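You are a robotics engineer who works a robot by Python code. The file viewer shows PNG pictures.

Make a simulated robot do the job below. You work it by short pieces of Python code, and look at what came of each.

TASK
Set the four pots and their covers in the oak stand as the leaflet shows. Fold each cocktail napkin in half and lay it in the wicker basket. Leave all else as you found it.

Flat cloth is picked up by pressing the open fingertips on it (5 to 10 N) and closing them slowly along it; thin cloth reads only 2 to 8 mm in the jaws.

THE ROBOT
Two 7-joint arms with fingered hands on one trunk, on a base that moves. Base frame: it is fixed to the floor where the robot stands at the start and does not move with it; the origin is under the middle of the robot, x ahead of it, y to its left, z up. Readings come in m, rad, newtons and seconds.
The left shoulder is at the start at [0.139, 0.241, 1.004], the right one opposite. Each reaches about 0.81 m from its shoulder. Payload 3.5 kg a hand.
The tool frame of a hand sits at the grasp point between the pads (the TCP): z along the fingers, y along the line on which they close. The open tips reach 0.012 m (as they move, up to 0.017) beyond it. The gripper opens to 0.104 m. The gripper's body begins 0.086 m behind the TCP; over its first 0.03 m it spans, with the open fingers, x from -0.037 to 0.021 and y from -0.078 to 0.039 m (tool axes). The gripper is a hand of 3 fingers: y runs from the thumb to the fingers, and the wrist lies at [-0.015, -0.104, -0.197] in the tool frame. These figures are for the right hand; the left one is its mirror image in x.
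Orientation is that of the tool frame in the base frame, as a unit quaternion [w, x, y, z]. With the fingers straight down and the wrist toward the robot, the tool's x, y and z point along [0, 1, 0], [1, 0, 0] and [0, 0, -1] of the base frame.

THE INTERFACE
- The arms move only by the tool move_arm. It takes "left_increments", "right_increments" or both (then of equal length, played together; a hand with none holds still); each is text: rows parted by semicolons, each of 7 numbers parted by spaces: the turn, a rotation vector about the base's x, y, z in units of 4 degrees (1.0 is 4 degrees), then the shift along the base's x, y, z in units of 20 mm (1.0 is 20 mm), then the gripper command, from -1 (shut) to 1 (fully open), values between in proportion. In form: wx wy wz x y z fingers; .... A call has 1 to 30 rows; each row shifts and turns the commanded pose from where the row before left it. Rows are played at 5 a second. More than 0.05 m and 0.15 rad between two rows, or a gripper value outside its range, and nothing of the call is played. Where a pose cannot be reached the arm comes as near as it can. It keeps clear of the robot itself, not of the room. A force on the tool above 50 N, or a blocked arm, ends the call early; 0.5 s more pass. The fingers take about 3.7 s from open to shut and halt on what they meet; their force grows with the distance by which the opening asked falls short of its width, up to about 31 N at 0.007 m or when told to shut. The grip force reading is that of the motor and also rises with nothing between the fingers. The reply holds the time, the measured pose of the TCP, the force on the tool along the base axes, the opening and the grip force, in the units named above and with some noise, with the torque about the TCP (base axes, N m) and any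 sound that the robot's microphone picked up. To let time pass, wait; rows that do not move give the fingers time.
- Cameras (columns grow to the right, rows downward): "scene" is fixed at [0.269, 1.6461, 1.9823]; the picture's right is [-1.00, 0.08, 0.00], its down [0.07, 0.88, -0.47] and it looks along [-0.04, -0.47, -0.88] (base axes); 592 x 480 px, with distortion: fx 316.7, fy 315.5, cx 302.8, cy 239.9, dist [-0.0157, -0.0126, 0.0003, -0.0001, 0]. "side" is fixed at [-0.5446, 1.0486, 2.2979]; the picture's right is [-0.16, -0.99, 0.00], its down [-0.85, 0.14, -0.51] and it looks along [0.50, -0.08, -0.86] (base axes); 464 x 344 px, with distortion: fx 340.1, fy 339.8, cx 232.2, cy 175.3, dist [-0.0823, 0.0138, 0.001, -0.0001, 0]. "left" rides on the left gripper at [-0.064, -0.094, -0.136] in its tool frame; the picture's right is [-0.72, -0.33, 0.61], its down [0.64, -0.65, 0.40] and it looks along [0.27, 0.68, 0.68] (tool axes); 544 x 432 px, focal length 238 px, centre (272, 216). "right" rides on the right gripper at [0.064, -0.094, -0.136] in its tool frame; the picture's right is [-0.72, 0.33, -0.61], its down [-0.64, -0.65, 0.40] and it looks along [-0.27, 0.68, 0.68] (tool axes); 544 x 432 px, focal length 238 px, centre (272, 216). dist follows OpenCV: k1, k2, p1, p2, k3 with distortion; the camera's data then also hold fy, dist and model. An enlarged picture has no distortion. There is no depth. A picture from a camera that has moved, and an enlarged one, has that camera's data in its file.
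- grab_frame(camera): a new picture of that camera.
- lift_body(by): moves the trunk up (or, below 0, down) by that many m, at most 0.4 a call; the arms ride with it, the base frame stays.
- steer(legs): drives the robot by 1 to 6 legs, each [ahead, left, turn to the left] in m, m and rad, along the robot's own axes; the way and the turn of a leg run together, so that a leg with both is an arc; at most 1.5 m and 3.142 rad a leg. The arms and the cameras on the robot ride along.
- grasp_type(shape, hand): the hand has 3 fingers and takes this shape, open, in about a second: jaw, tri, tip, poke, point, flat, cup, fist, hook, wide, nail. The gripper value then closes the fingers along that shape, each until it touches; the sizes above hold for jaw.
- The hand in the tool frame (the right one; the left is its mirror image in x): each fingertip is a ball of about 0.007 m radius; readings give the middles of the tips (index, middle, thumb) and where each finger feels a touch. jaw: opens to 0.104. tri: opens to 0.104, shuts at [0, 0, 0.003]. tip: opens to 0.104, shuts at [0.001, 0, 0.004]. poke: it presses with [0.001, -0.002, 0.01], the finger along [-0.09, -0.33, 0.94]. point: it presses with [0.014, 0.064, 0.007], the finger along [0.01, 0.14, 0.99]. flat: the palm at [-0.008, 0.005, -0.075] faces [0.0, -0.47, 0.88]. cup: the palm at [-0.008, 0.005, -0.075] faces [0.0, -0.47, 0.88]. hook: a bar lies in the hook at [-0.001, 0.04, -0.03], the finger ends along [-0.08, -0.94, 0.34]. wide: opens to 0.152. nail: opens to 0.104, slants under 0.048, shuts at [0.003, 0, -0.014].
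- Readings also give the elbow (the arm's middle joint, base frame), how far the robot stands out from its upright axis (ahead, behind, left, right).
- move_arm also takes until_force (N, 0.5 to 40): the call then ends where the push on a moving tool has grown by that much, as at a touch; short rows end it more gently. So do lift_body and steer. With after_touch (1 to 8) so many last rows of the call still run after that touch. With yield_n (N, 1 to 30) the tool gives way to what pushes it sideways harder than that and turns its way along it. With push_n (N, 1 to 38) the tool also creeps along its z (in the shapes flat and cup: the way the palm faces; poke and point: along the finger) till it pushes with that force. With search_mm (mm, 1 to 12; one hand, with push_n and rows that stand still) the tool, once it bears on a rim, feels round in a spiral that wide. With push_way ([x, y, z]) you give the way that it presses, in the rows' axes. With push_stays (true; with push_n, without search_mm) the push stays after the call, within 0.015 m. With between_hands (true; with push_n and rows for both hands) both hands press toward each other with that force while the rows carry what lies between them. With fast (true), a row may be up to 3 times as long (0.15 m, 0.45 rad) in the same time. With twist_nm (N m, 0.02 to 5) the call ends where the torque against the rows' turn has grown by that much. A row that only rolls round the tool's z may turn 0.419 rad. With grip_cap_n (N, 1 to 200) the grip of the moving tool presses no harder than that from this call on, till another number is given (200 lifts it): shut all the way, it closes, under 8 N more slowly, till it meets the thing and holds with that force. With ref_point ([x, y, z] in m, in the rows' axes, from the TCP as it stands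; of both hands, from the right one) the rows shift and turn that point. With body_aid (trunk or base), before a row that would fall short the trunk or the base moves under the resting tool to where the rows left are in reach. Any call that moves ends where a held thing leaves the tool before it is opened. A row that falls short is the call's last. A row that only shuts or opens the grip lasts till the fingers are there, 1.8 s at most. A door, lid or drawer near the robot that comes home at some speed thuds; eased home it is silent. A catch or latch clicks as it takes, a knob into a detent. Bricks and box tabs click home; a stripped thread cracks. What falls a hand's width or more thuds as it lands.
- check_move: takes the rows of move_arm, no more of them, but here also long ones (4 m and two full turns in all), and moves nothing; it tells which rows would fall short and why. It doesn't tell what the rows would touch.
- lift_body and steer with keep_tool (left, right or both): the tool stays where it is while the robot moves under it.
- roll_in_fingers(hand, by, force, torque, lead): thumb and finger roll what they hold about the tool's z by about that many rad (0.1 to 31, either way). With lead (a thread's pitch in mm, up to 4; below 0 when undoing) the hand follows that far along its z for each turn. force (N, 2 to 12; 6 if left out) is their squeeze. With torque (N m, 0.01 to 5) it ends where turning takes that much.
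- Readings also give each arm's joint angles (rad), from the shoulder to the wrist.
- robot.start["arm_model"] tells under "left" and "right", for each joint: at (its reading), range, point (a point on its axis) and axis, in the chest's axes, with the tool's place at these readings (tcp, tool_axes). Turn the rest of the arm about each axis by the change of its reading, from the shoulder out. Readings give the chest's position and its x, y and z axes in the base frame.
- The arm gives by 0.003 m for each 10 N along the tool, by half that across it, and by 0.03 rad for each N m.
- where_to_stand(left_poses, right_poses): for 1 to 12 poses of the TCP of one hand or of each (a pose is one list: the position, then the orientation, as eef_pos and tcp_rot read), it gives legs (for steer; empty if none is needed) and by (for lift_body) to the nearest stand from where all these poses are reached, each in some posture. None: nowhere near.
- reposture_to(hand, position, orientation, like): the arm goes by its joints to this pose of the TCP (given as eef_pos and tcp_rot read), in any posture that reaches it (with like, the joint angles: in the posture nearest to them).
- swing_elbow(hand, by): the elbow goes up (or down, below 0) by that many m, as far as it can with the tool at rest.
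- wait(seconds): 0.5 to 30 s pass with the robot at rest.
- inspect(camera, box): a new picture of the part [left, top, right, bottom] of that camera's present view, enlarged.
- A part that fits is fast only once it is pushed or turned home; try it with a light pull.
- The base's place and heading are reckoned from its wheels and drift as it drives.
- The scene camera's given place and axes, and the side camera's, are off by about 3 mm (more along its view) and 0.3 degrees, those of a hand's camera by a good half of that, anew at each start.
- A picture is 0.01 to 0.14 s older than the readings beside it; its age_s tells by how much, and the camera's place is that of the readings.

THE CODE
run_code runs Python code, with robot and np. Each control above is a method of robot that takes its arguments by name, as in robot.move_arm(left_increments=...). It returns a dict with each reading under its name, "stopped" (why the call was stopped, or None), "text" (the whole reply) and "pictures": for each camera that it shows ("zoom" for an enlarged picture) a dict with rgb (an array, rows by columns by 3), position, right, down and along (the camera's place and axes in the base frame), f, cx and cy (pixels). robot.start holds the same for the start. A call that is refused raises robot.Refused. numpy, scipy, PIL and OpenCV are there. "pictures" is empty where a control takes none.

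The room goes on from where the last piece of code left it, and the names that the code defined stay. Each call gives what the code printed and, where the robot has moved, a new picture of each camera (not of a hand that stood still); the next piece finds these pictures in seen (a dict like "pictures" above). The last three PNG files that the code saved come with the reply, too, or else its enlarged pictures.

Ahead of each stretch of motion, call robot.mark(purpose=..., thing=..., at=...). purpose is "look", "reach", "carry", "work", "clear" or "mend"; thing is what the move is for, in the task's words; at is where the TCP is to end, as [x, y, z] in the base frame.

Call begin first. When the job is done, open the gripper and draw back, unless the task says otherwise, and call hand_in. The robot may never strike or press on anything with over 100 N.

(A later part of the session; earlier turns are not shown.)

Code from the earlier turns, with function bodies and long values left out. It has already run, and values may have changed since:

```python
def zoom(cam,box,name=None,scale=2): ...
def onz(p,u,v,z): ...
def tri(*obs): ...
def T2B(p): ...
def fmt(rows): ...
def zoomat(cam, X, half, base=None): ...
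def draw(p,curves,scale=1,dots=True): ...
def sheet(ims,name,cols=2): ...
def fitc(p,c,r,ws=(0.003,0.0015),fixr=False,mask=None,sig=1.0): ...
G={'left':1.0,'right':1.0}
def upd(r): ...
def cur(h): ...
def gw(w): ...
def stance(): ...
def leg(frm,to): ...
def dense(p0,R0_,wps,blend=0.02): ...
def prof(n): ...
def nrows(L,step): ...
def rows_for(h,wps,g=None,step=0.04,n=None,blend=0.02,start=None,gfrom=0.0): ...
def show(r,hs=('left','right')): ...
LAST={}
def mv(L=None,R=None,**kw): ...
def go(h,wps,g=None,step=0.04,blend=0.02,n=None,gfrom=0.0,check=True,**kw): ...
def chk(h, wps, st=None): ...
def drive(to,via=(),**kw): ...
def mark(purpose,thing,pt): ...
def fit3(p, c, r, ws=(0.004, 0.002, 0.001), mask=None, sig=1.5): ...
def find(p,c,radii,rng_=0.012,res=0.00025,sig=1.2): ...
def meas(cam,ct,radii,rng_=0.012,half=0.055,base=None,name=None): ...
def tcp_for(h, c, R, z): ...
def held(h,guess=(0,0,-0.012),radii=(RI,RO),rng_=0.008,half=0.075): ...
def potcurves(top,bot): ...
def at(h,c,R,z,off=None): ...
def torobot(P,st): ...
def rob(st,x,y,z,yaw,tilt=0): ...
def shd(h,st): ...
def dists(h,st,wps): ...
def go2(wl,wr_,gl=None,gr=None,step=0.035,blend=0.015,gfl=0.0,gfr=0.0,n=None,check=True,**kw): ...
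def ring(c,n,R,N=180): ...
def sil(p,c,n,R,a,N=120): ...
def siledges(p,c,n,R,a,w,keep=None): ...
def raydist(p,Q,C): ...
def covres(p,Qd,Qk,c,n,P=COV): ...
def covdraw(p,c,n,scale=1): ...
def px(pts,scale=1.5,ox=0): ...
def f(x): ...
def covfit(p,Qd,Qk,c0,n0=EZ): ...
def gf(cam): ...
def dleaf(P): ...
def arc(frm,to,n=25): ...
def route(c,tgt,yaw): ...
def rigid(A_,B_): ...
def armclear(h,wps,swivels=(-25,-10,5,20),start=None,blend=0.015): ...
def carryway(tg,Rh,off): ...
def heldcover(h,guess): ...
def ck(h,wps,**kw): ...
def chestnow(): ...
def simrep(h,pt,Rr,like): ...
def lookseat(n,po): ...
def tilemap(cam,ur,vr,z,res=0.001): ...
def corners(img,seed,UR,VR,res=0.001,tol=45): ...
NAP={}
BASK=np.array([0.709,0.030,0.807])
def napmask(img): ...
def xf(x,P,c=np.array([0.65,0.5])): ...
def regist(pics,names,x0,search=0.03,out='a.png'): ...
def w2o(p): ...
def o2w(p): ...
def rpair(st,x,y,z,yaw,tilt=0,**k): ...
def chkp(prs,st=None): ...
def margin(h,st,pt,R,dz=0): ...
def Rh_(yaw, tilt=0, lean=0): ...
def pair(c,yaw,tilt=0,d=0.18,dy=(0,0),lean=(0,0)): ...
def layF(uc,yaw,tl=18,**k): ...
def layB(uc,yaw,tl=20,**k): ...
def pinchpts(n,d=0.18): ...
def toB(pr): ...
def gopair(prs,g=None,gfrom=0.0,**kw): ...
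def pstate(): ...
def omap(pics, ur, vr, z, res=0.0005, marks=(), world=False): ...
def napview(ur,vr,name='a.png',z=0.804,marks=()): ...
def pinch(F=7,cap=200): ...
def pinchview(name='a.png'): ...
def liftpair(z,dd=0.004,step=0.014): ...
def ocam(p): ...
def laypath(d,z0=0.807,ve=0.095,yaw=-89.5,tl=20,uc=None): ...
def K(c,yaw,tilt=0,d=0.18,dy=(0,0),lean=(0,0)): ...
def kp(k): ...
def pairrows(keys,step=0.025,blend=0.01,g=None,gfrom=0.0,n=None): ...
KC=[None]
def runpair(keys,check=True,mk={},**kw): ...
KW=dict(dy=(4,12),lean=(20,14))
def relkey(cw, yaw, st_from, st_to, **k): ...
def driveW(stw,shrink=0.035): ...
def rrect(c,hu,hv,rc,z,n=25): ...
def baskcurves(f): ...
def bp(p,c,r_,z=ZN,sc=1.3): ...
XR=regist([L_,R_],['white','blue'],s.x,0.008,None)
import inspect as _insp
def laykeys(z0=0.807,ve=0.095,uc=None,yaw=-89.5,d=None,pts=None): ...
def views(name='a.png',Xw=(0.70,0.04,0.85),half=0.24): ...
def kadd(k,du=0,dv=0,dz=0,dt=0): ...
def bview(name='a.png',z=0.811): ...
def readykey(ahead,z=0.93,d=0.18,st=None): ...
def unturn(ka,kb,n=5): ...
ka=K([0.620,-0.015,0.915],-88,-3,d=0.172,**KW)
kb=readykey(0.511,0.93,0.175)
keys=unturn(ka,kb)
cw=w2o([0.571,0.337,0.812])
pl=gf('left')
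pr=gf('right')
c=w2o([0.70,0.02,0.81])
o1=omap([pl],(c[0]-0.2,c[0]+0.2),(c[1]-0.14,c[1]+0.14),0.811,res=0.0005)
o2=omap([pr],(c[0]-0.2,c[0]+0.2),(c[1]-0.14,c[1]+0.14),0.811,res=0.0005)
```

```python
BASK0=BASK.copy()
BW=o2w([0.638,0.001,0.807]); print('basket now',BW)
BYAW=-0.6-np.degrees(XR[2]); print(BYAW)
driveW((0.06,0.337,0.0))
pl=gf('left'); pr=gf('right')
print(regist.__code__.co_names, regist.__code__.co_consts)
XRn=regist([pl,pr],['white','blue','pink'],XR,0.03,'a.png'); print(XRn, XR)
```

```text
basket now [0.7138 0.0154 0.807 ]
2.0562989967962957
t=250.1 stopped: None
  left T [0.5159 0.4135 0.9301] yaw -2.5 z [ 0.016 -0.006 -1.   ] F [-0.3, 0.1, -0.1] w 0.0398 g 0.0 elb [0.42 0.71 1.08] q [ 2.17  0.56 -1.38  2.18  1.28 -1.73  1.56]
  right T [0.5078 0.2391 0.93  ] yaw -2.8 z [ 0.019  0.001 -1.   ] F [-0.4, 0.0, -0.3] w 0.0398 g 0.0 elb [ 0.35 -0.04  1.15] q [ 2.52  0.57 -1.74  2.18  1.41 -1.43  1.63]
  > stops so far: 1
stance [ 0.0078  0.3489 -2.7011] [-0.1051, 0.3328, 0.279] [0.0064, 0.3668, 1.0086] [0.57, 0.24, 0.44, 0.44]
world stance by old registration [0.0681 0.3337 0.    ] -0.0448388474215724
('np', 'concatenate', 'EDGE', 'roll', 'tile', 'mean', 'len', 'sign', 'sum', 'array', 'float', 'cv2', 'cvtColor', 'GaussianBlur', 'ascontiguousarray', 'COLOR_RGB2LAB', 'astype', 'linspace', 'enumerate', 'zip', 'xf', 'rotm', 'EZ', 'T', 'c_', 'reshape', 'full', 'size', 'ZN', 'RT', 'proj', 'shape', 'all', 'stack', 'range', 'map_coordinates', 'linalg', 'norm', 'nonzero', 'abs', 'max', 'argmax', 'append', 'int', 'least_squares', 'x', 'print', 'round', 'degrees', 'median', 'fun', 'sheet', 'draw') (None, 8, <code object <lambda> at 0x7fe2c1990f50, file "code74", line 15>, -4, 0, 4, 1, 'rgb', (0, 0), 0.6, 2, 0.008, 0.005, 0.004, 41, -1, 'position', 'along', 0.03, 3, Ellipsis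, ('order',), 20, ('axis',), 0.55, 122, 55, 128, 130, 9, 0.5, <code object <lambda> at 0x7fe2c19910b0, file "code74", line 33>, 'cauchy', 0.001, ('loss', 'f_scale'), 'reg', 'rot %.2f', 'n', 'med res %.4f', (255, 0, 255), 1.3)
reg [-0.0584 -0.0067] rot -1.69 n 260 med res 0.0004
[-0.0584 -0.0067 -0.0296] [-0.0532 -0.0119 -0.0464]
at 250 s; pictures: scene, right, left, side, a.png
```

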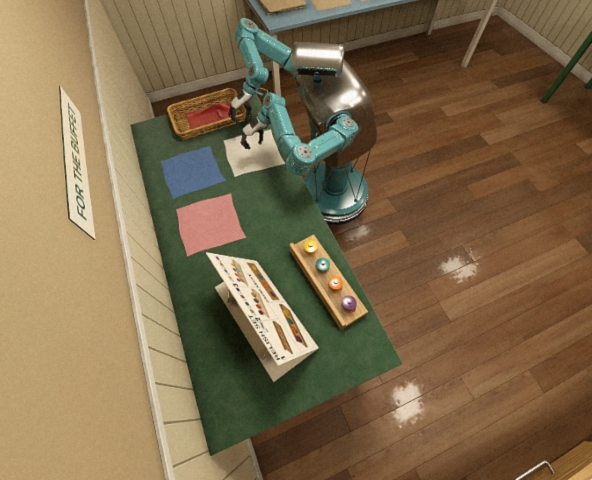

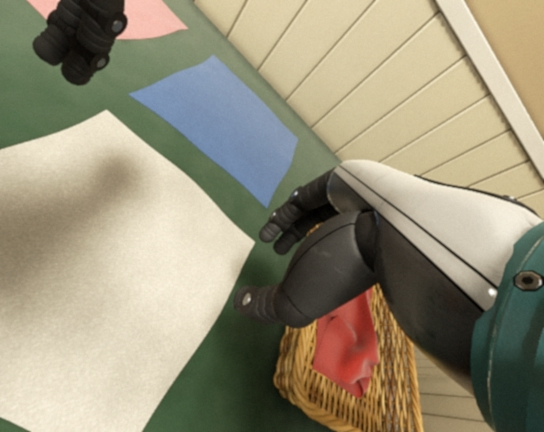

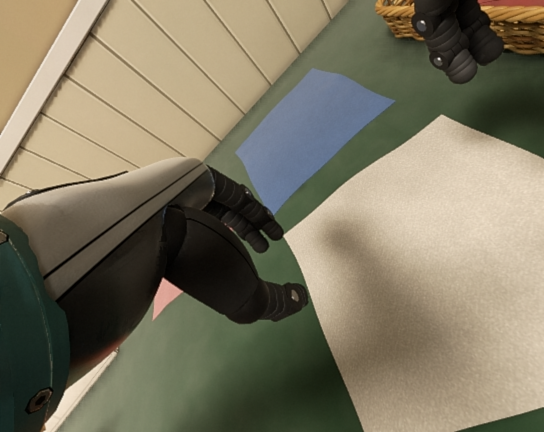

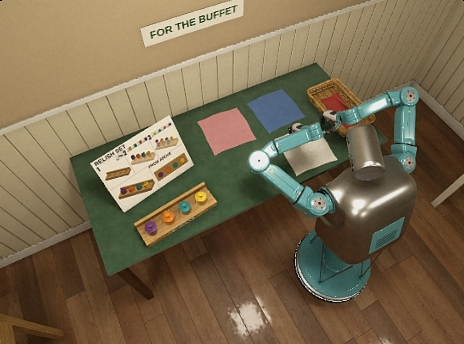

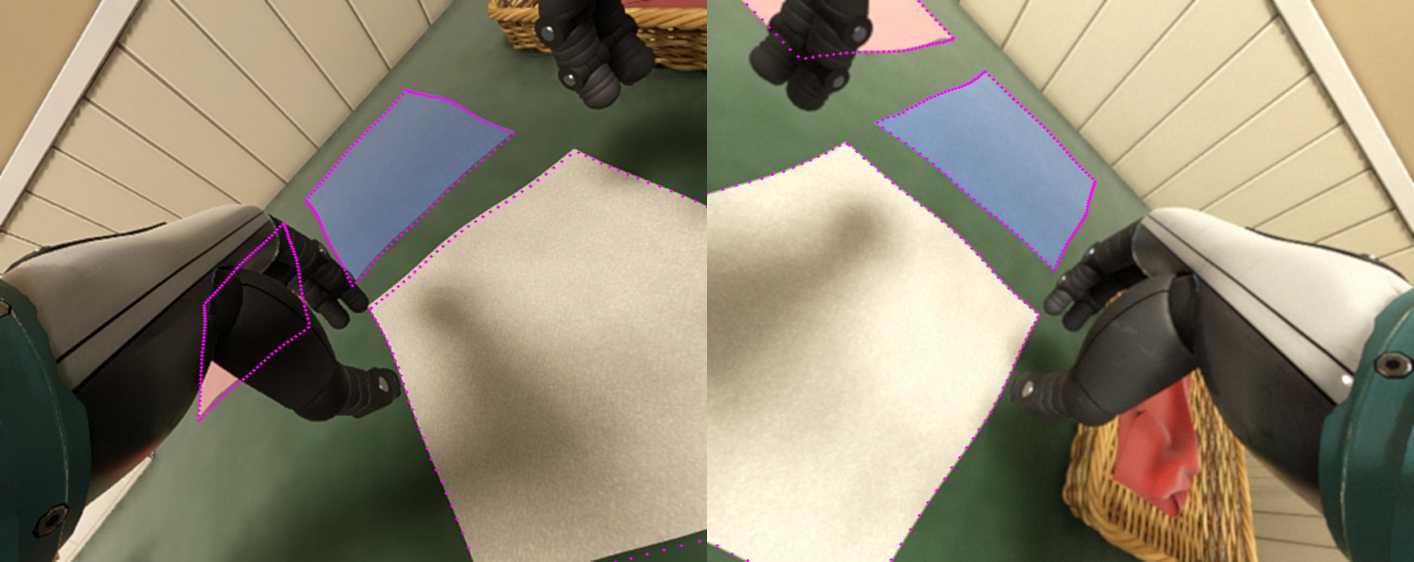

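```python
XRl=regist([pl],['white','blue','pink'],XRn,0.008,'a.png'); print(XRl)
XR=XRn.copy(); cr,yr=pinchpts('white',0.175)
XR=XRl.copy(); cl,yl=pinchpts('white',0.175)
print(cr,yr,cl,yl)
print(NAP['white'])
o1=omap([pl],(0.36,0.68),(0.16,0.48),0.802,res=0.0005,marks=[kp(K([cl[0],cl[1],0.81],yl,0,d=0.175))[i][0][:2] for i in (0,1)])
o2=omap([pr],(0.36,0.68),(0.16,0.48),0.802,res=0.0005,marks=[kp(K([cl[0],cl[1],0.81],yl,0,d=0.175))[i][0][:2] for i in (0,1)])
sheet([o1,o2],'b.png',2)
```

```text
reg [-0.0538 -0.0075] rot -1.98 n 144 med res 0.0002
[-0.0538 -0.0075 -0.0345]
[0.5066 0.3308 0.802 ] -6.0369116850991995 [0.5105 0.3303 0.802 ] -6.3200701584602035
[[0.701 0.453]
 [0.685 0.207]
 [0.435 0.225]
 [0.451 0.473]]
at 250 s; pictures: a.png, b.png
```

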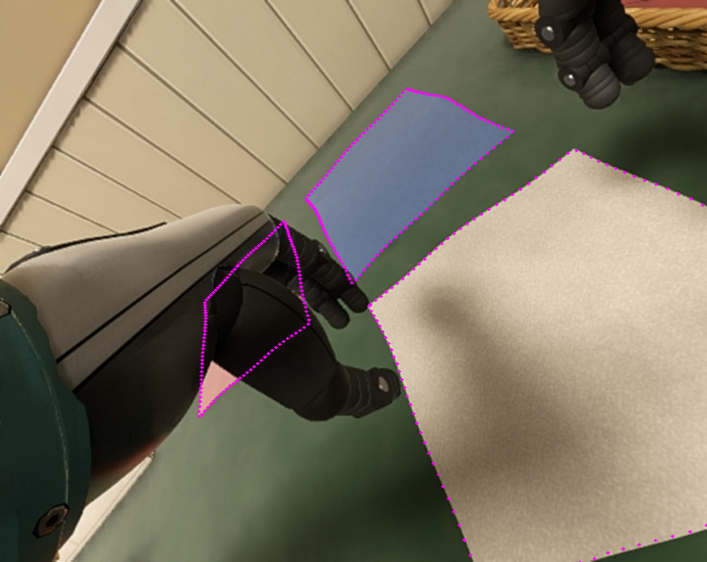

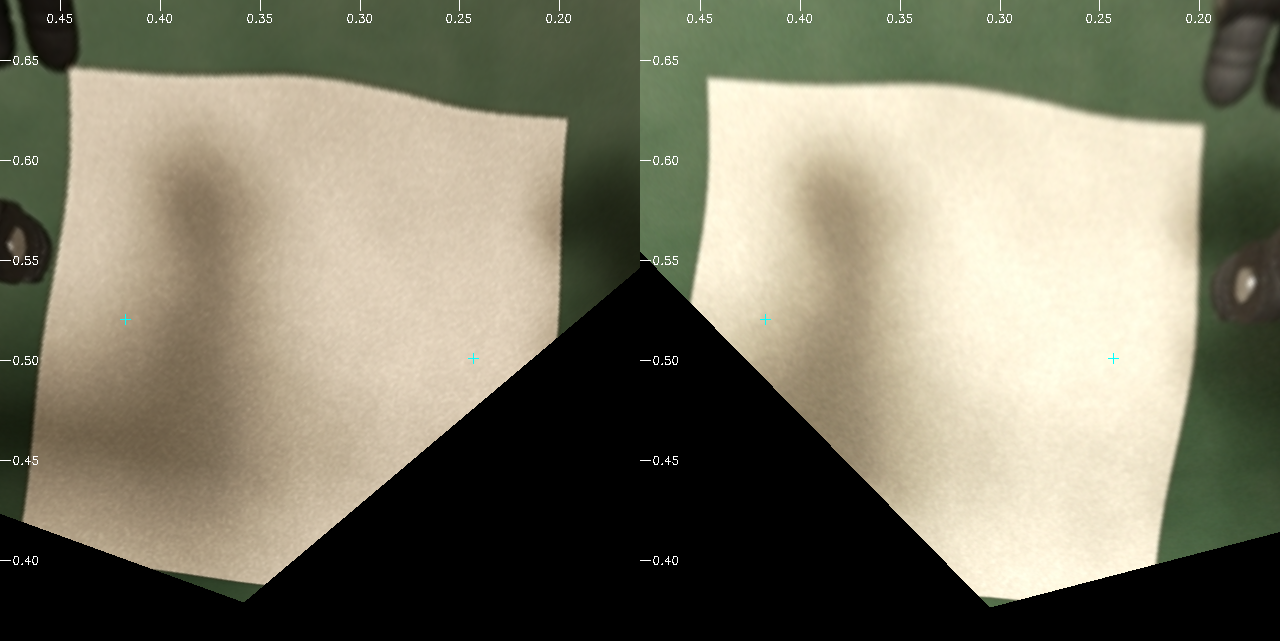

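```python
DP=0.175
def descend(name,c,yaw):
    mark('reach',name+' cocktail napkin',[c[0],c[1],0.8135])
    ks=[K([c[0],c[1],0.86],yaw,0.9,d=DP),K([c[0],c[1],0.83],yaw,0.9,d=DP),K([c[0],c[1],0.8135],yaw,0.9,d=DP)]
    gopair([kp(k) for k in ks],step=0.016)
    KC[0]=ks[-1].copy()
descend('white',cl,yl)
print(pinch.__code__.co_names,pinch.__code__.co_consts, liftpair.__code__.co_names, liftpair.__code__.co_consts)
```

```text
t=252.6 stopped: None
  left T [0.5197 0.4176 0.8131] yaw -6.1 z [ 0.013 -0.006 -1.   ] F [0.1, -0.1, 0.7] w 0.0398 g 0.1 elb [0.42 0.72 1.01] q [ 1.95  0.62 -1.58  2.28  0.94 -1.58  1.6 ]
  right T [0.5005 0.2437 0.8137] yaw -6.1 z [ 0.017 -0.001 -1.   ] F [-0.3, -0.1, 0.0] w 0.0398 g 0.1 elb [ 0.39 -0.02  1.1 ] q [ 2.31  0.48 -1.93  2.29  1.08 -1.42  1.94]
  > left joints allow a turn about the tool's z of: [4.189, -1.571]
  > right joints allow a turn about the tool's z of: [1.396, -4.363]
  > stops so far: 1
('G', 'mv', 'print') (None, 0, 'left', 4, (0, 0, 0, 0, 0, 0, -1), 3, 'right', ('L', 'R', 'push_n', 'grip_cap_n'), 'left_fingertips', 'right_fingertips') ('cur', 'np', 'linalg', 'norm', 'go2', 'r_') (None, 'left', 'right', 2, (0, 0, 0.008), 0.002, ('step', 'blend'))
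at 253 s; pictures: scene, right, left, side
```

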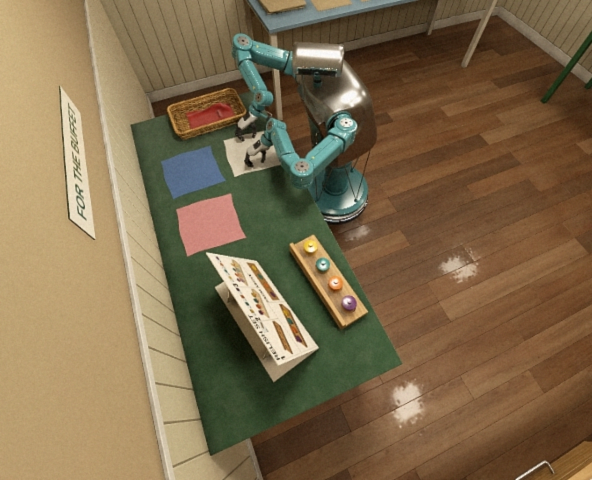

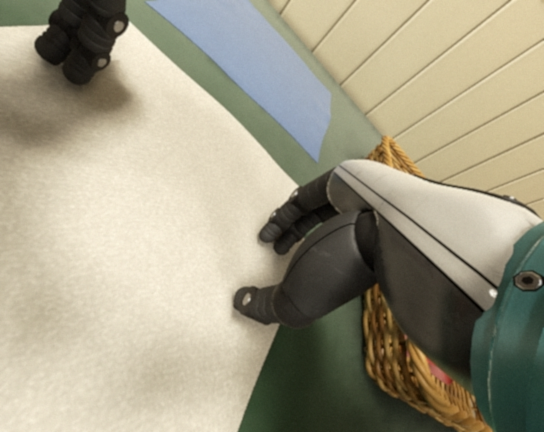

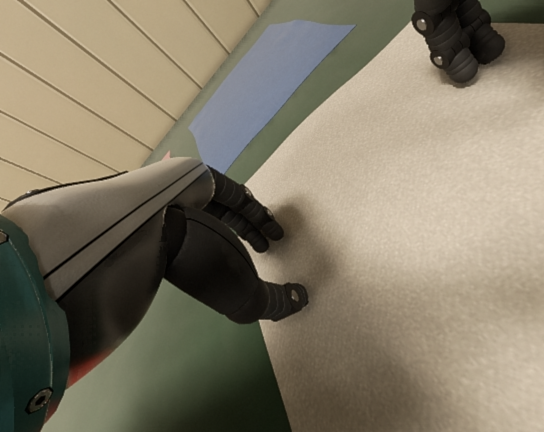

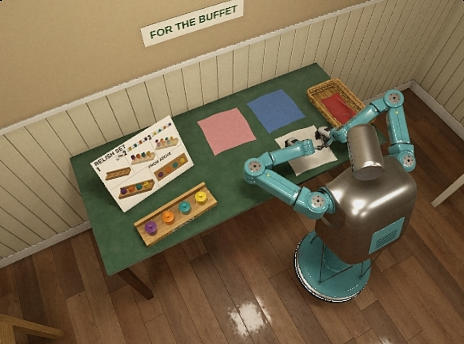

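```python
mark('work','white cocktail napkin',[cl[0],cl[1],0.811])
pinch()
pinchview()
```

```text
t=256.7 stopped: None
  left T [0.5185 0.4163 0.8134] yaw -6.2 z [ 0.016 -0.011 -1.   ] F [-0.9, -2.2, 6.7] w 0.0 g 30.9 elb [0.42 0.72 1.01] q [ 1.94  0.62 -1.58  2.28  0.93 -1.57  1.6 ]
  right T [0.4999 0.2446 0.8135] yaw -6.1 z [ 0.019  0.003 -1.   ] F [-3.4, -0.4, 14.7] w 0.0 g 10.8 elb [ 0.39 -0.03  1.1 ] q [ 2.3   0.48 -1.93  2.28  1.07 -1.41  1.94]
  > right_touch: [-, -, [0.0032, -0.0099, 0.0098]]
  > left joints allow a turn about the tool's z of: [4.189, -1.571]
  > right joints allow a turn about the tool's z of: [1.396, -4.363]
  > stops so far: 1
[[-0.0049, -0.0065, 0.0011], [0.0122, 0.0001, 0.0045], [0.0033, -0.0089, 0.0025]] [[0.0074, 0.0, 0.0029], [-0.0104, 0.0, 0.0041], [-0.0014, -0.0092, 0.0038]]
at 257 s; pictures: scene, right, left, side, a.png
```

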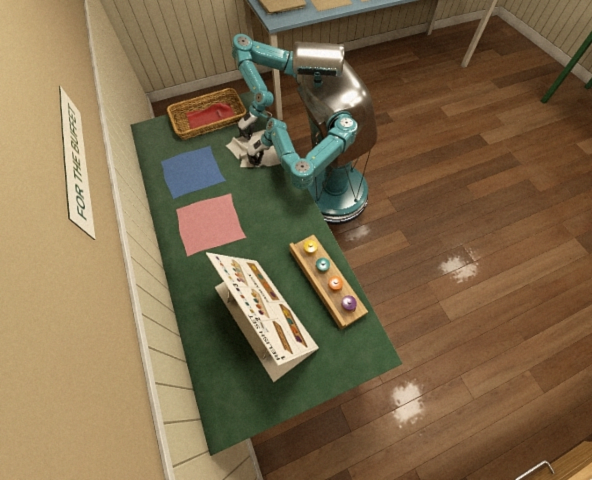

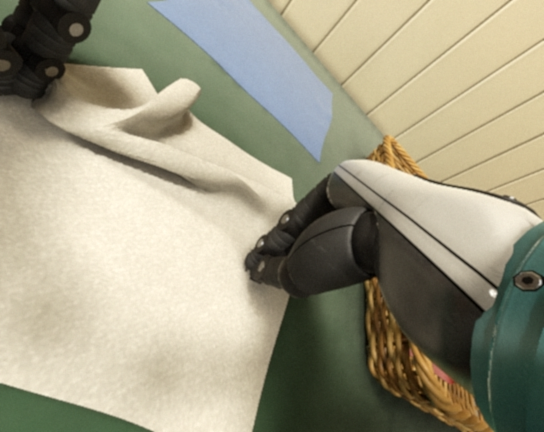

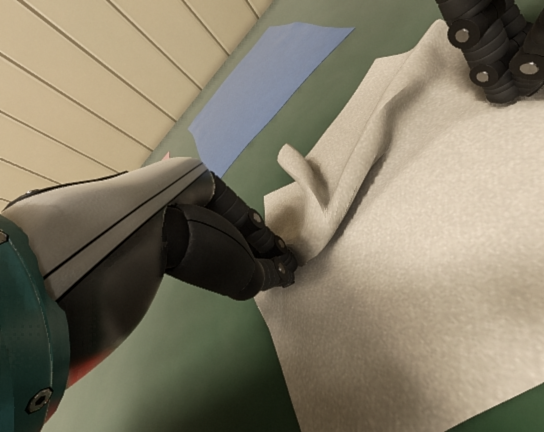

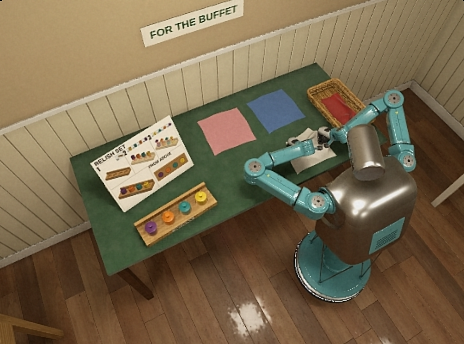

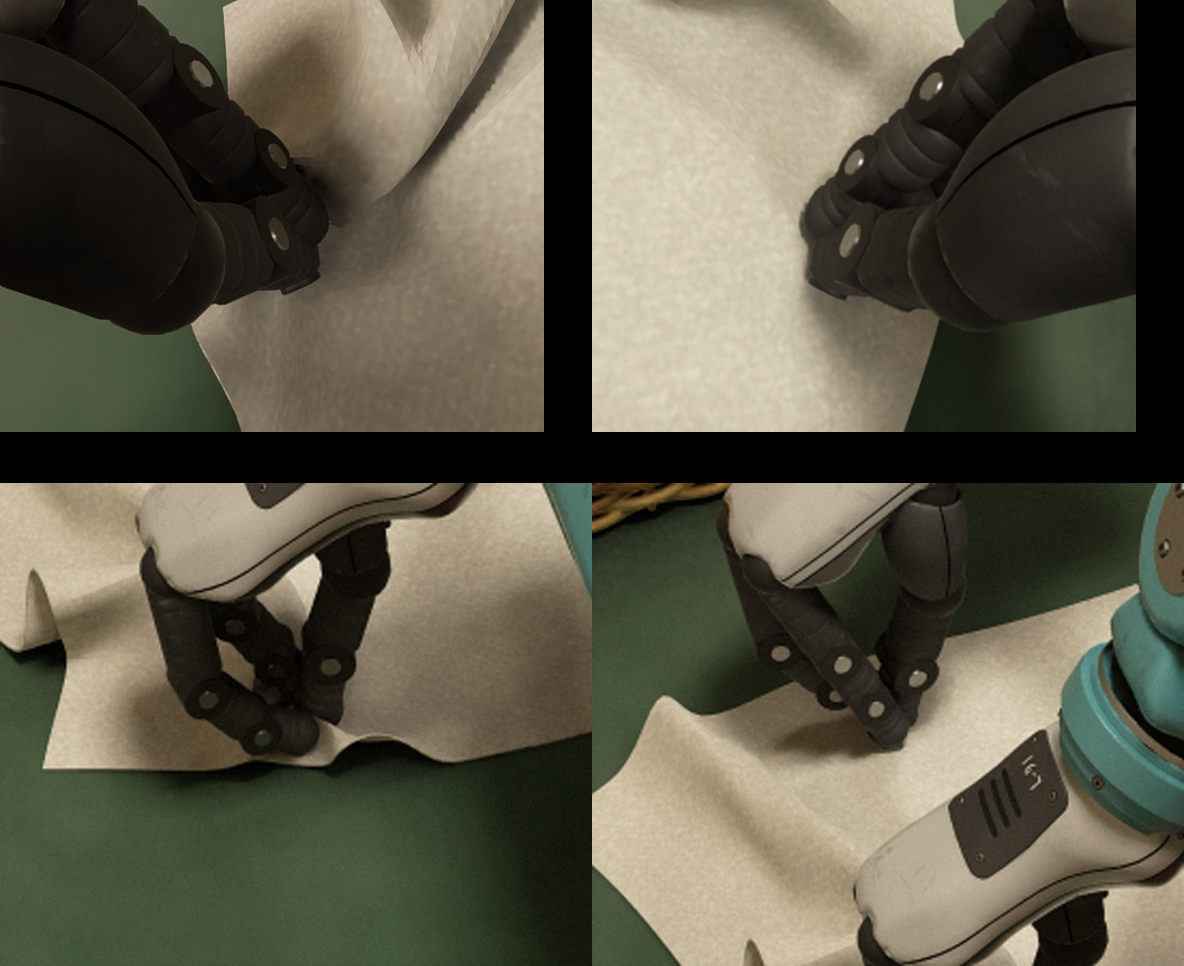

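```python
pl=gf('left'); pr=gf('right')
o1=omap([pl],(0.36,0.68),(0.16,0.48),0.802,res=0.0005)
o2=omap([pr],(0.36,0.68),(0.16,0.48),0.802,res=0.0005)
sheet([o1,o2],'a.png',2)
print(LAST['text'])
Xb=T2B(np.array([0.571,0.337,0.81]))
sheet([zoomat('scene',Xb,40),zoomat('side',Xb,35)],'b.png',2)
```

```text
Traceback (most recent call last):
  File "code124", line 6, in <module>
    print(LAST['text'])
          ~~~~^^^^^^^^
KeyError: 'text'
at 257 s; pictures: a.png
```

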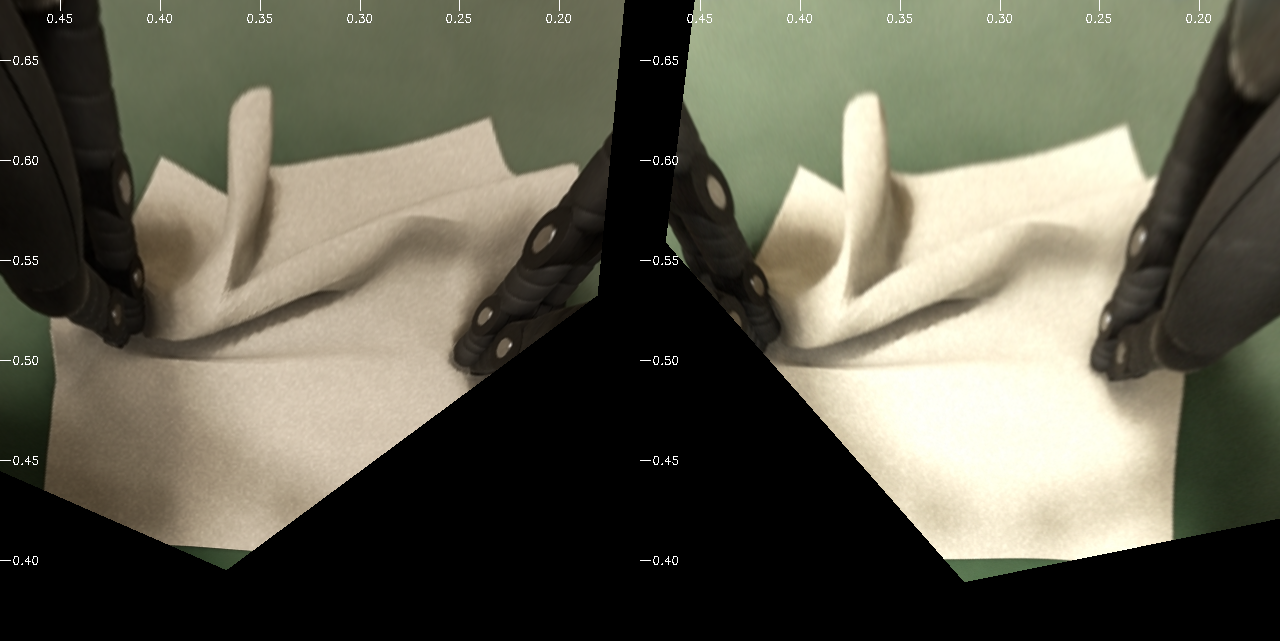

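```python
a=zoom('right',[0,30,140,150],'a.png',1.6)
b=zoom('left',[230,190,370,320],'b.png',1.6)
pL=cur('left')[0]
sheet([zoomat('scene',pL,22),zoomat('side',pL,18)],'c.png',2)
print([k for k in LAST.keys()])
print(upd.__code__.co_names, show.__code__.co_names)
```

```text
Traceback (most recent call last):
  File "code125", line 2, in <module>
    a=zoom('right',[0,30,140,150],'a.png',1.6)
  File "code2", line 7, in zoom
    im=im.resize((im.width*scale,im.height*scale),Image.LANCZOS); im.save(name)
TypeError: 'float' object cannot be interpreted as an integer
at 257 s; pictures: 645_zoom.png
```

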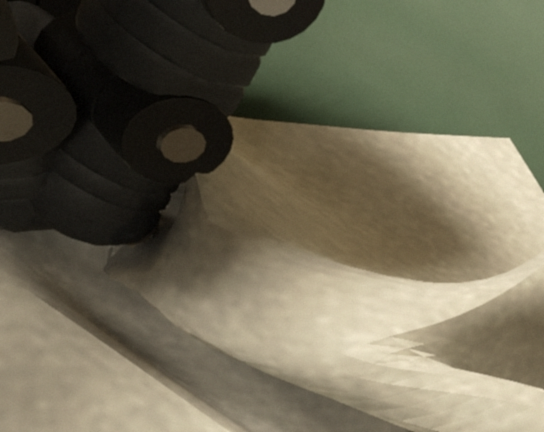

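```python
b=zoom('left',[230,190,370,320],'b.png',2)
pL=cur('left')[0]
sheet([zoomat('scene',pL,22),zoomat('side',pL,18)],'c.png',2)
print([k for k in LAST.keys()])
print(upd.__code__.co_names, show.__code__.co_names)
```

```text
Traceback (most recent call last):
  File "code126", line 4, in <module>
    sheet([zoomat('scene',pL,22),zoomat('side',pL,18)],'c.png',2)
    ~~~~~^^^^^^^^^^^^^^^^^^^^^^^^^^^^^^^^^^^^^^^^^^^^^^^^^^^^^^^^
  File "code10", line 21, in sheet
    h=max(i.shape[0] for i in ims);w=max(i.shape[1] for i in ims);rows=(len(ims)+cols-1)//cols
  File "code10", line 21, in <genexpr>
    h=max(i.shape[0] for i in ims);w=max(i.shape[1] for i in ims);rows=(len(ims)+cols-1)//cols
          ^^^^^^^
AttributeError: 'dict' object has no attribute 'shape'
at 257 s; pictures: b.png
```

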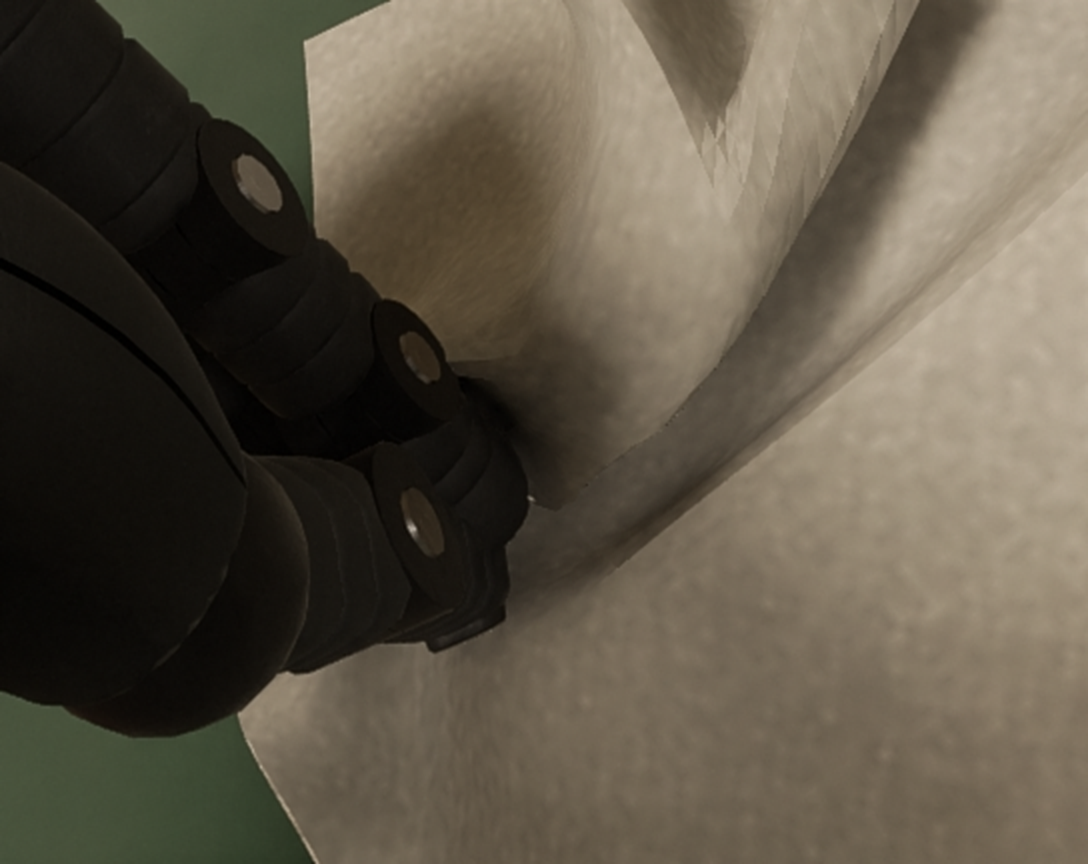

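```python
def rd(r):
    for h in ('left','right'):
        out=[]
        for k in r:
            if k.startswith(h) and any(s in k for s in ('force','torque','touch','fingertips','width','opening')):
                out.append('%s=%s'%(k[len(h)+1:],r[k]))
        print(h,' '.join(out))
mark('mend','white cocktail napkin',[cl[0],cl[1],0.812])
g=gw(0.044)
rows=[(0,0,0,0,0,0,g)]*3
r=mv(L=rows,R=rows)
print(type(r))
if r: print(list(r.keys())); rd(r)
```

```text
t=260.2 stopped: None
  left T [0.5188 0.4157 0.8142] yaw -6.2 z [ 0.016 -0.011 -1.   ] F [0.0, 0.5, 0.7] w 0.0452 g 0.2 elb [0.42 0.72 1.01] q [ 1.94  0.62 -1.57  2.28  0.94 -1.58  1.6 ]
  right T [0.5001 0.2446 0.8128] yaw -6.1 z [ 0.015 -0.002 -1.   ] F [0.5, 0.3, 1.8] w 0.0456 g 0.0 elb [ 0.39 -0.02  1.1 ] q [ 2.3   0.48 -1.93  2.28  1.08 -1.42  1.94]
  > left joints allow a turn about the tool's z of: [4.189, -1.571]
  > right joints allow a turn about the tool's z of: [1.396, -4.363]
  > stops so far: 1
<class 'dict'>
['stopped', 'text', 'clock', 'left_eef_pos', 'left_tcp_rot', 'left_wrist_force', 'left_mean force', 'left_ft_torque', 'left_gripper_width', 'left_grasp_force', 'left_shape', 'left_fingertips', 'left_joint angles', 'left_elbow', 'right_eef_pos', 'right_tcp_rot', 'right_wrist_force', 'right_mean force', 'right_ft_torque', 'right_gripper_width', 'right_grasp_force', 'right_shape', 'right_fingertips', 'right_joint angles', 'right_elbow', "left joints allow a turn about the tool's z of", "right joints allow a turn about the tool's z of", 'trunk travel left (down, up)', 'robot x, y, heading', 'stands out', 'chest position', 'chest axes', 'stops so far', 'pictures']
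left wrist_force=[0.0, 0.5, 0.7] mean force=[-0.1, 0.12, 0.77] ft_torque=[-0.05, 0.03, -0.05] gripper_width=0.0452 grasp_force=0.2 fingertips=[[-0.0058, 0.0289, 0.0031], [0.0105, 0.0303, 0.0037], [-0.0004, -0.0297, 0.0029]]
right wrist_force=[0.5, 0.3, 1.8] mean force=[0.31, 0.28, 1.04] ft_torque=[-0.02, -0.01, 0.0] gripper_width=0.0456 grasp_force=0.0 fingertips=[[0.0051, 0.0284, 0.004], [-0.0104, 0.0294, 0.0038], [0.0004, -0.0314, 0.0036]]
at 260 s; pictures: scene, right, left, side
```

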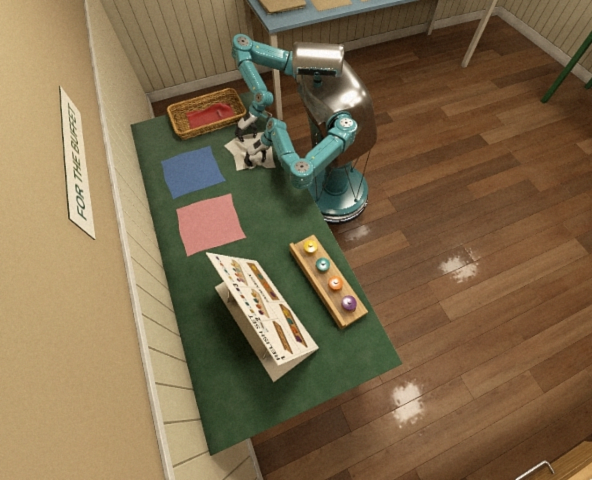

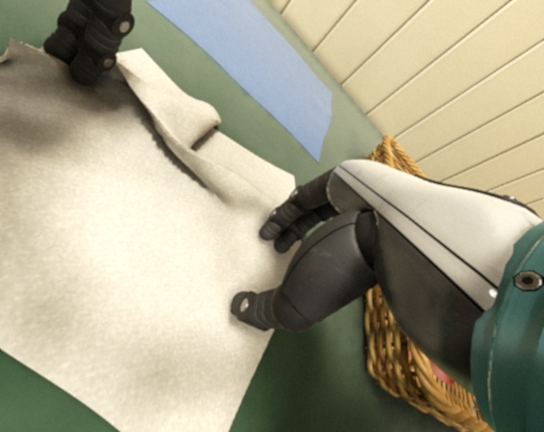

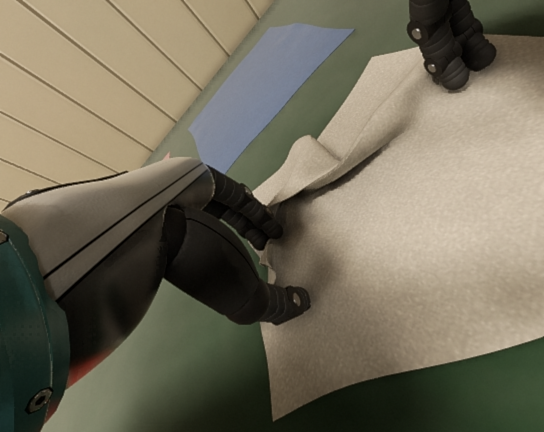

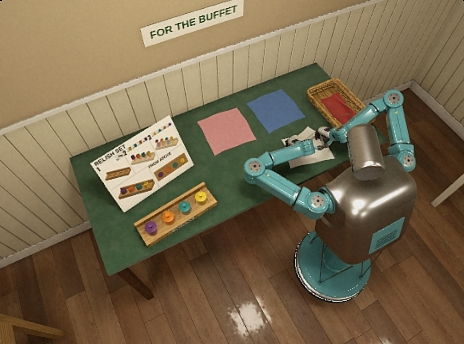

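```python
def nview(ur=(0.36,0.68),vr=(0.16,0.48),name='a.png',z=0.802,marks=()):
    pl=gf('left'); pr=gf('right')
    sheet([omap([pl],ur,vr,z,res=0.0005,marks=marks),omap([pr],ur,vr,z,res=0.0005,marks=marks)],name,2)
nview()
Xb=T2B(np.array([0.571,0.337,0.81]))
sheet([zoomat('scene',Xb,40)['rgb'],zoomat('side',Xb,35)['rgb']],'b.png',2)
```

```text
at 261 s; pictures: a.png, b.png
```

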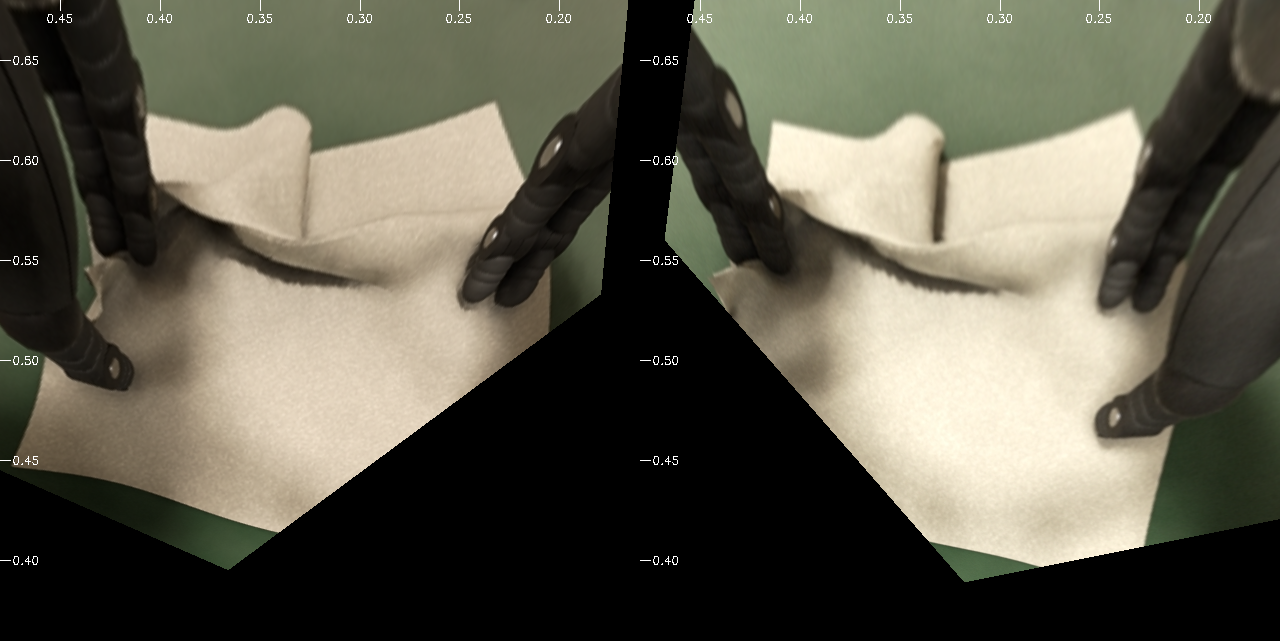

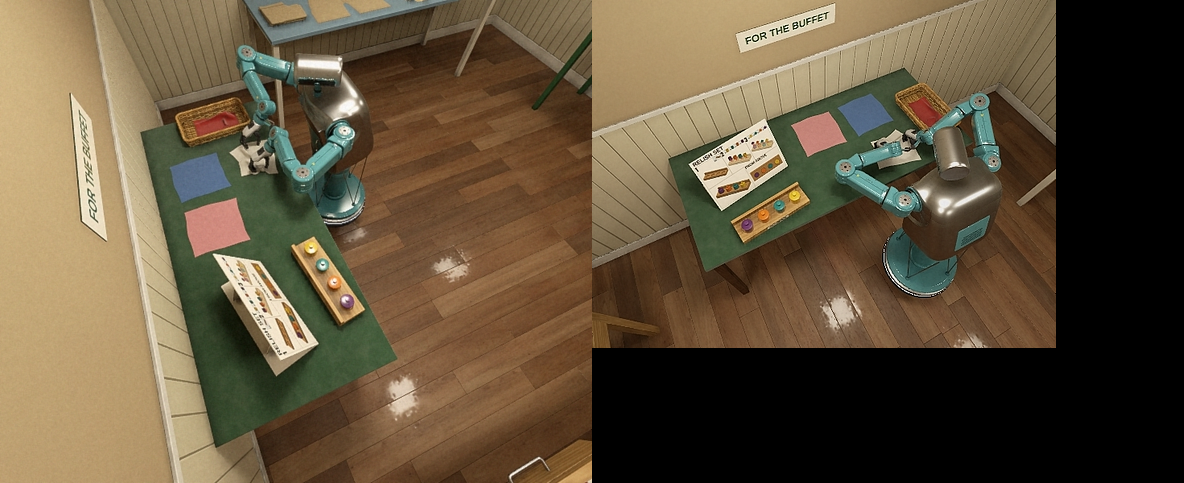

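```python
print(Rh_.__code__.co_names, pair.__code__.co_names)
RTm=np.array([T2B(np.eye(3)[i])-T2B(np.zeros(3)) for i in range(3)]).T   # T->base rotation
def tipw(h,ptT,yaw,tilt,lean,tip=(0,-0.030,0.003)):
    R=Rh_(yaw,tilt,lean)
    off=RTm.T@(R@np.array(tip))
    return (np.array(ptT)-off,R)
print(np.round(RTm.T@Rh_(-6,7,-8),3))
yl_=-6
def thumbs(pl_,pr_,z,tilt=7,ln=8,yaws=(-6,-6)):
    return (tipw('left',[pl_[0],pl_[1],z],yaws[0],tilt,-ln),tipw('right',[pr_[0],pr_[1],z],yaws[1],tilt,ln))
A0=(0.607,0.398);B0=(0.608,0.246)
path=[thumbs((0.495,0.419),(0.472,0.247),0.835,2,2),thumbs((0.54,0.41),(0.535,0.246),0.855,5,6),thumbs((0.595,0.399),(0.595,0.246),0.85),thumbs(A0,B0,0.83),thumbs(A0,B0,0.812)]
print(chkp(path))
```

```text
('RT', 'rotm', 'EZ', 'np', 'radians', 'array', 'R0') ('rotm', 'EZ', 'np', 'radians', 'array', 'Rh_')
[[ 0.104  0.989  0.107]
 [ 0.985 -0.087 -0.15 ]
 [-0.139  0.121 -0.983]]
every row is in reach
at 261 s; pictures: scene, side
```

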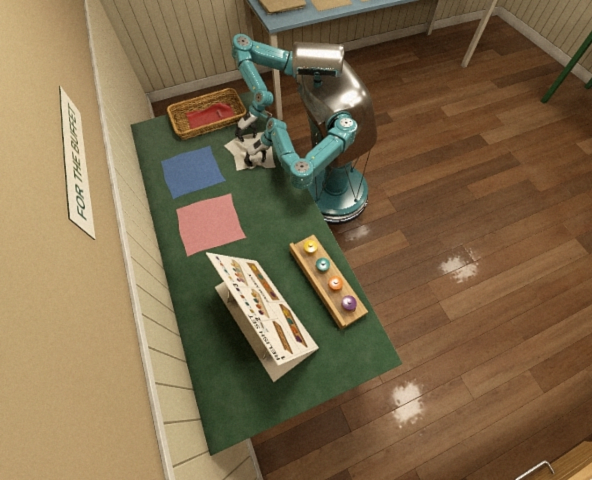

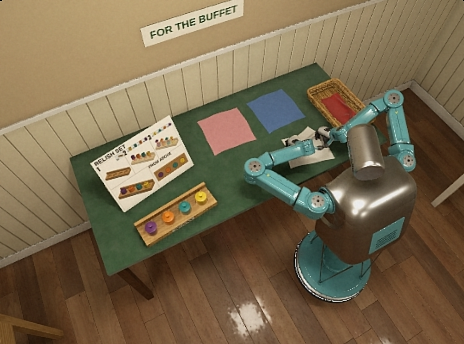

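```python
mark('mend','white cocktail napkin',(path[-1][0][0]+path[-1][1][0])/2)
gopair(path,step=0.018)
nview(ur=(0.40,0.74))
```

```text
t=263.8 stopped: None
  left T [0.6368 0.3973 0.8161] yaw -5.4 z [ 0.106 -0.14  -0.984] F [-0.9, 0.9, 2.2] w 0.0442 g 0.1 elb [0.43 0.72 0.99] q [ 1.87  0.59 -1.53  1.9   0.82 -1.27  1.4 ]
  right T [0.6375 0.241  0.8168] yaw -7.0 z [ 0.131  0.128 -0.983] F [-1.3, -1.4, 6.9] w 0.0432 g 0.1 elb [ 0.39 -0.03  1.07] q [ 2.19  0.51 -1.93  1.87  0.94 -1.12  1.71]
  > left joints allow a turn about the tool's z of: [2.618, -2.443]
  > right joints allow a turn about the tool's z of: [2.269, -0.698]
  > stops so far: 1
at 264 s; pictures: scene, right, left, side, a.png
```

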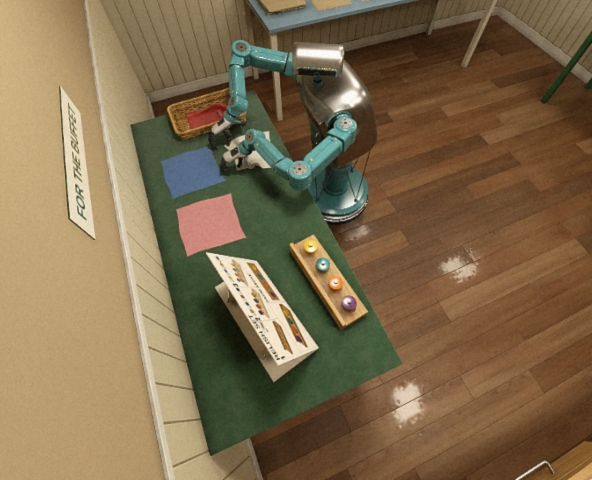

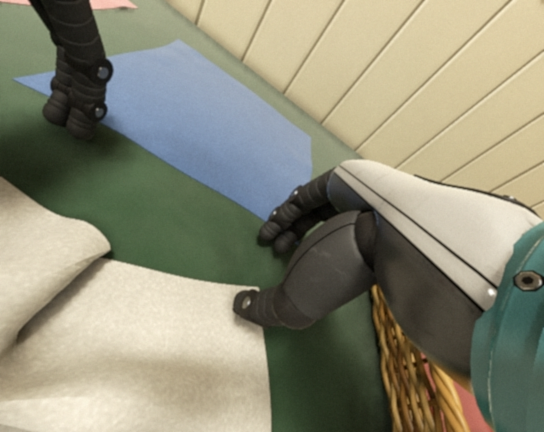

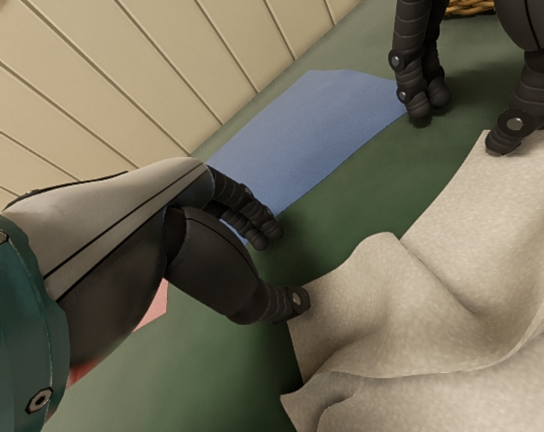

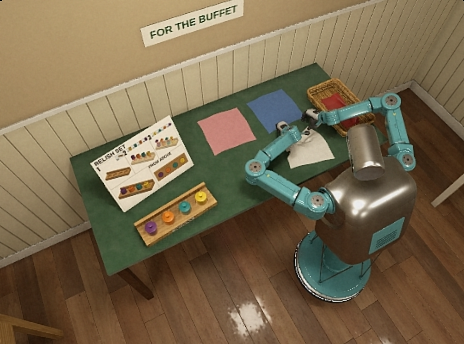

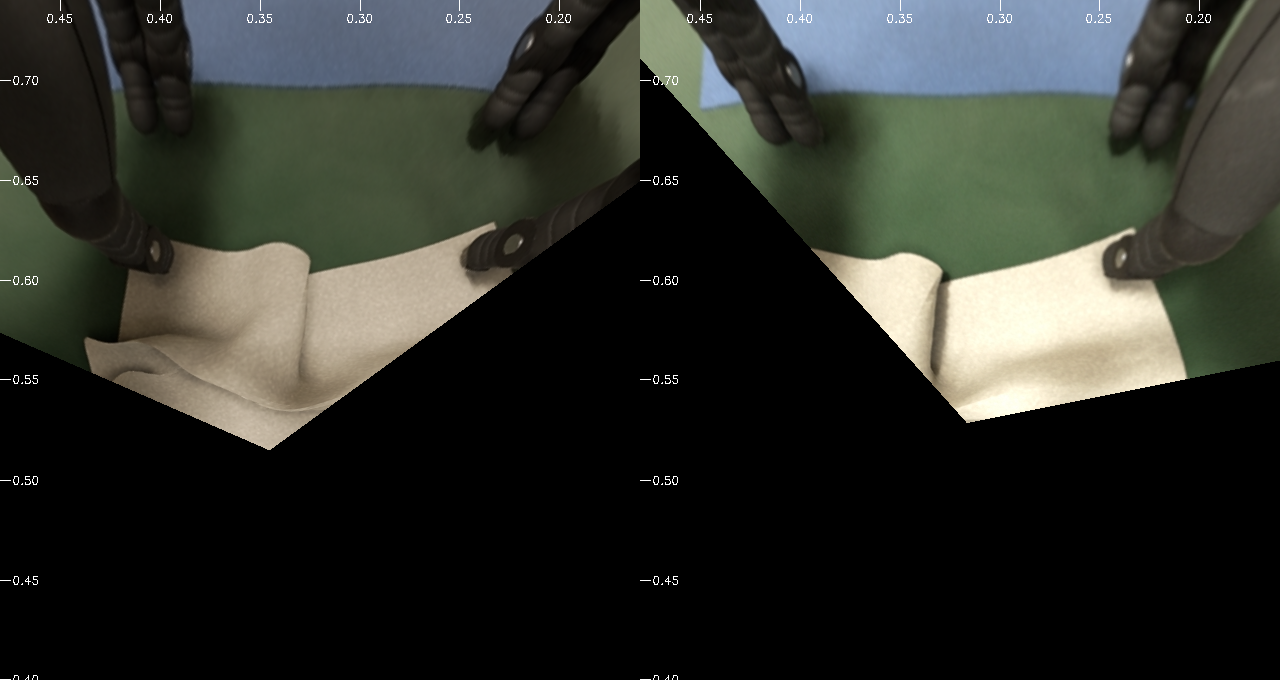

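```python
def dragrows(h,dT,n):
    d=RTm@np.array([dT[0],dT[1],0.0])
    w=np.array([0.5]+[1]*(n-2)+[0.5]); w=w/w.sum()
    return [(0,0,0,d[0]*x/0.02,d[1]*x/0.02,0,G[h]) for x in w]
still=lambda h,n:[(0,0,0,0,0,0,G[h])]*n
print(fmt(dragrows('left',(0.065,0.027),8)))
mark('mend','white cocktail napkin',[0.683,0.318,0.816])
r=mv(L=still('left',2)+dragrows('left',(0.065,0.027),9),R=still('right',2)+dragrows('right',(0.027,-0.034),9),push_n=5,push_way=[0,0,-1])
rd(r)
Xb=T2B(np.array([0.571,0.337,0.81]))
sheet([zoomat('scene',Xb,0.2)['rgb'],zoomat('side',Xb,0.2)['rgb']],'b.png',2)
```

```text
0.0000 0.0000 0.0000 0.1887 0.1661 0.0000 -0.1538; 0.0000 0.0000 0.0000 0.3774 0.3322 0.0000 -0.1538; 0.0000 0.0000 0.0000 0.3774 0.3322 0.0000 -0.1538; 0.0000 0.0000 0.0000 0.3774 0.3322 0.0000 -0.1538; 0.0000 0.0000 0.0000 0.3774 0.3322 0.0000 -0.1538; 0.0000 0.0000 0.0000 0.3774 0.3322 0.0000 -0.1538; 0.0000 0.0000 0.0000 0.3774 0.3322 0.0000 -0.1538; 0.0000 0.0000 0.0000 0.1887 0.1661 0.0000 -0.1538
t=266.5 stopped: None
  left T [0.7012 0.4239 0.8162] yaw -5.3 z [ 0.101 -0.143 -0.984] F [-1.8, -0.7, 6.9] w 0.0428 g 0.1 elb [0.43 0.71 0.99] q [ 1.85  0.57 -1.5   1.63  0.9  -1.13  1.18]
  right T [0.6644 0.2093 0.8163] yaw -7.0 z [ 0.135  0.13  -0.982] F [-2.5, 1.6, 5.6] w 0.0439 g 0.0 elb [ 0.39 -0.05  1.06] q [ 2.17  0.57 -1.93  1.78  0.96 -1.03  1.59]
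  > left joints allow a turn about the tool's z of: [1.745, -1.745]
  > right joints allow a turn about the tool's z of: [2.094, -0.698]
  > stops so far: 1
left wrist_force=[-1.8, -0.7, 6.9] ft_torque=[-0.15, 0.22, -0.04] gripper_width=0.0428 grasp_force=0.1 fingertips=[[-0.0062, 0.0285, 0.0039], [0.0105, 0.0303, 0.0037], [-0.0004, -0.0297, 0.0029]]
right wrist_force=[-2.5, 1.6, 5.6] ft_torque=[0.07, 0.14, -0.05] gripper_width=0.0439 grasp_force=0.0 fingertips=[[0.0051, 0.0284, 0.004], [-0.0104, 0.0294, 0.0038], [0.0004, -0.0301, 0.0029]]
at 267 s; pictures: scene, right, left, side, b.png
```

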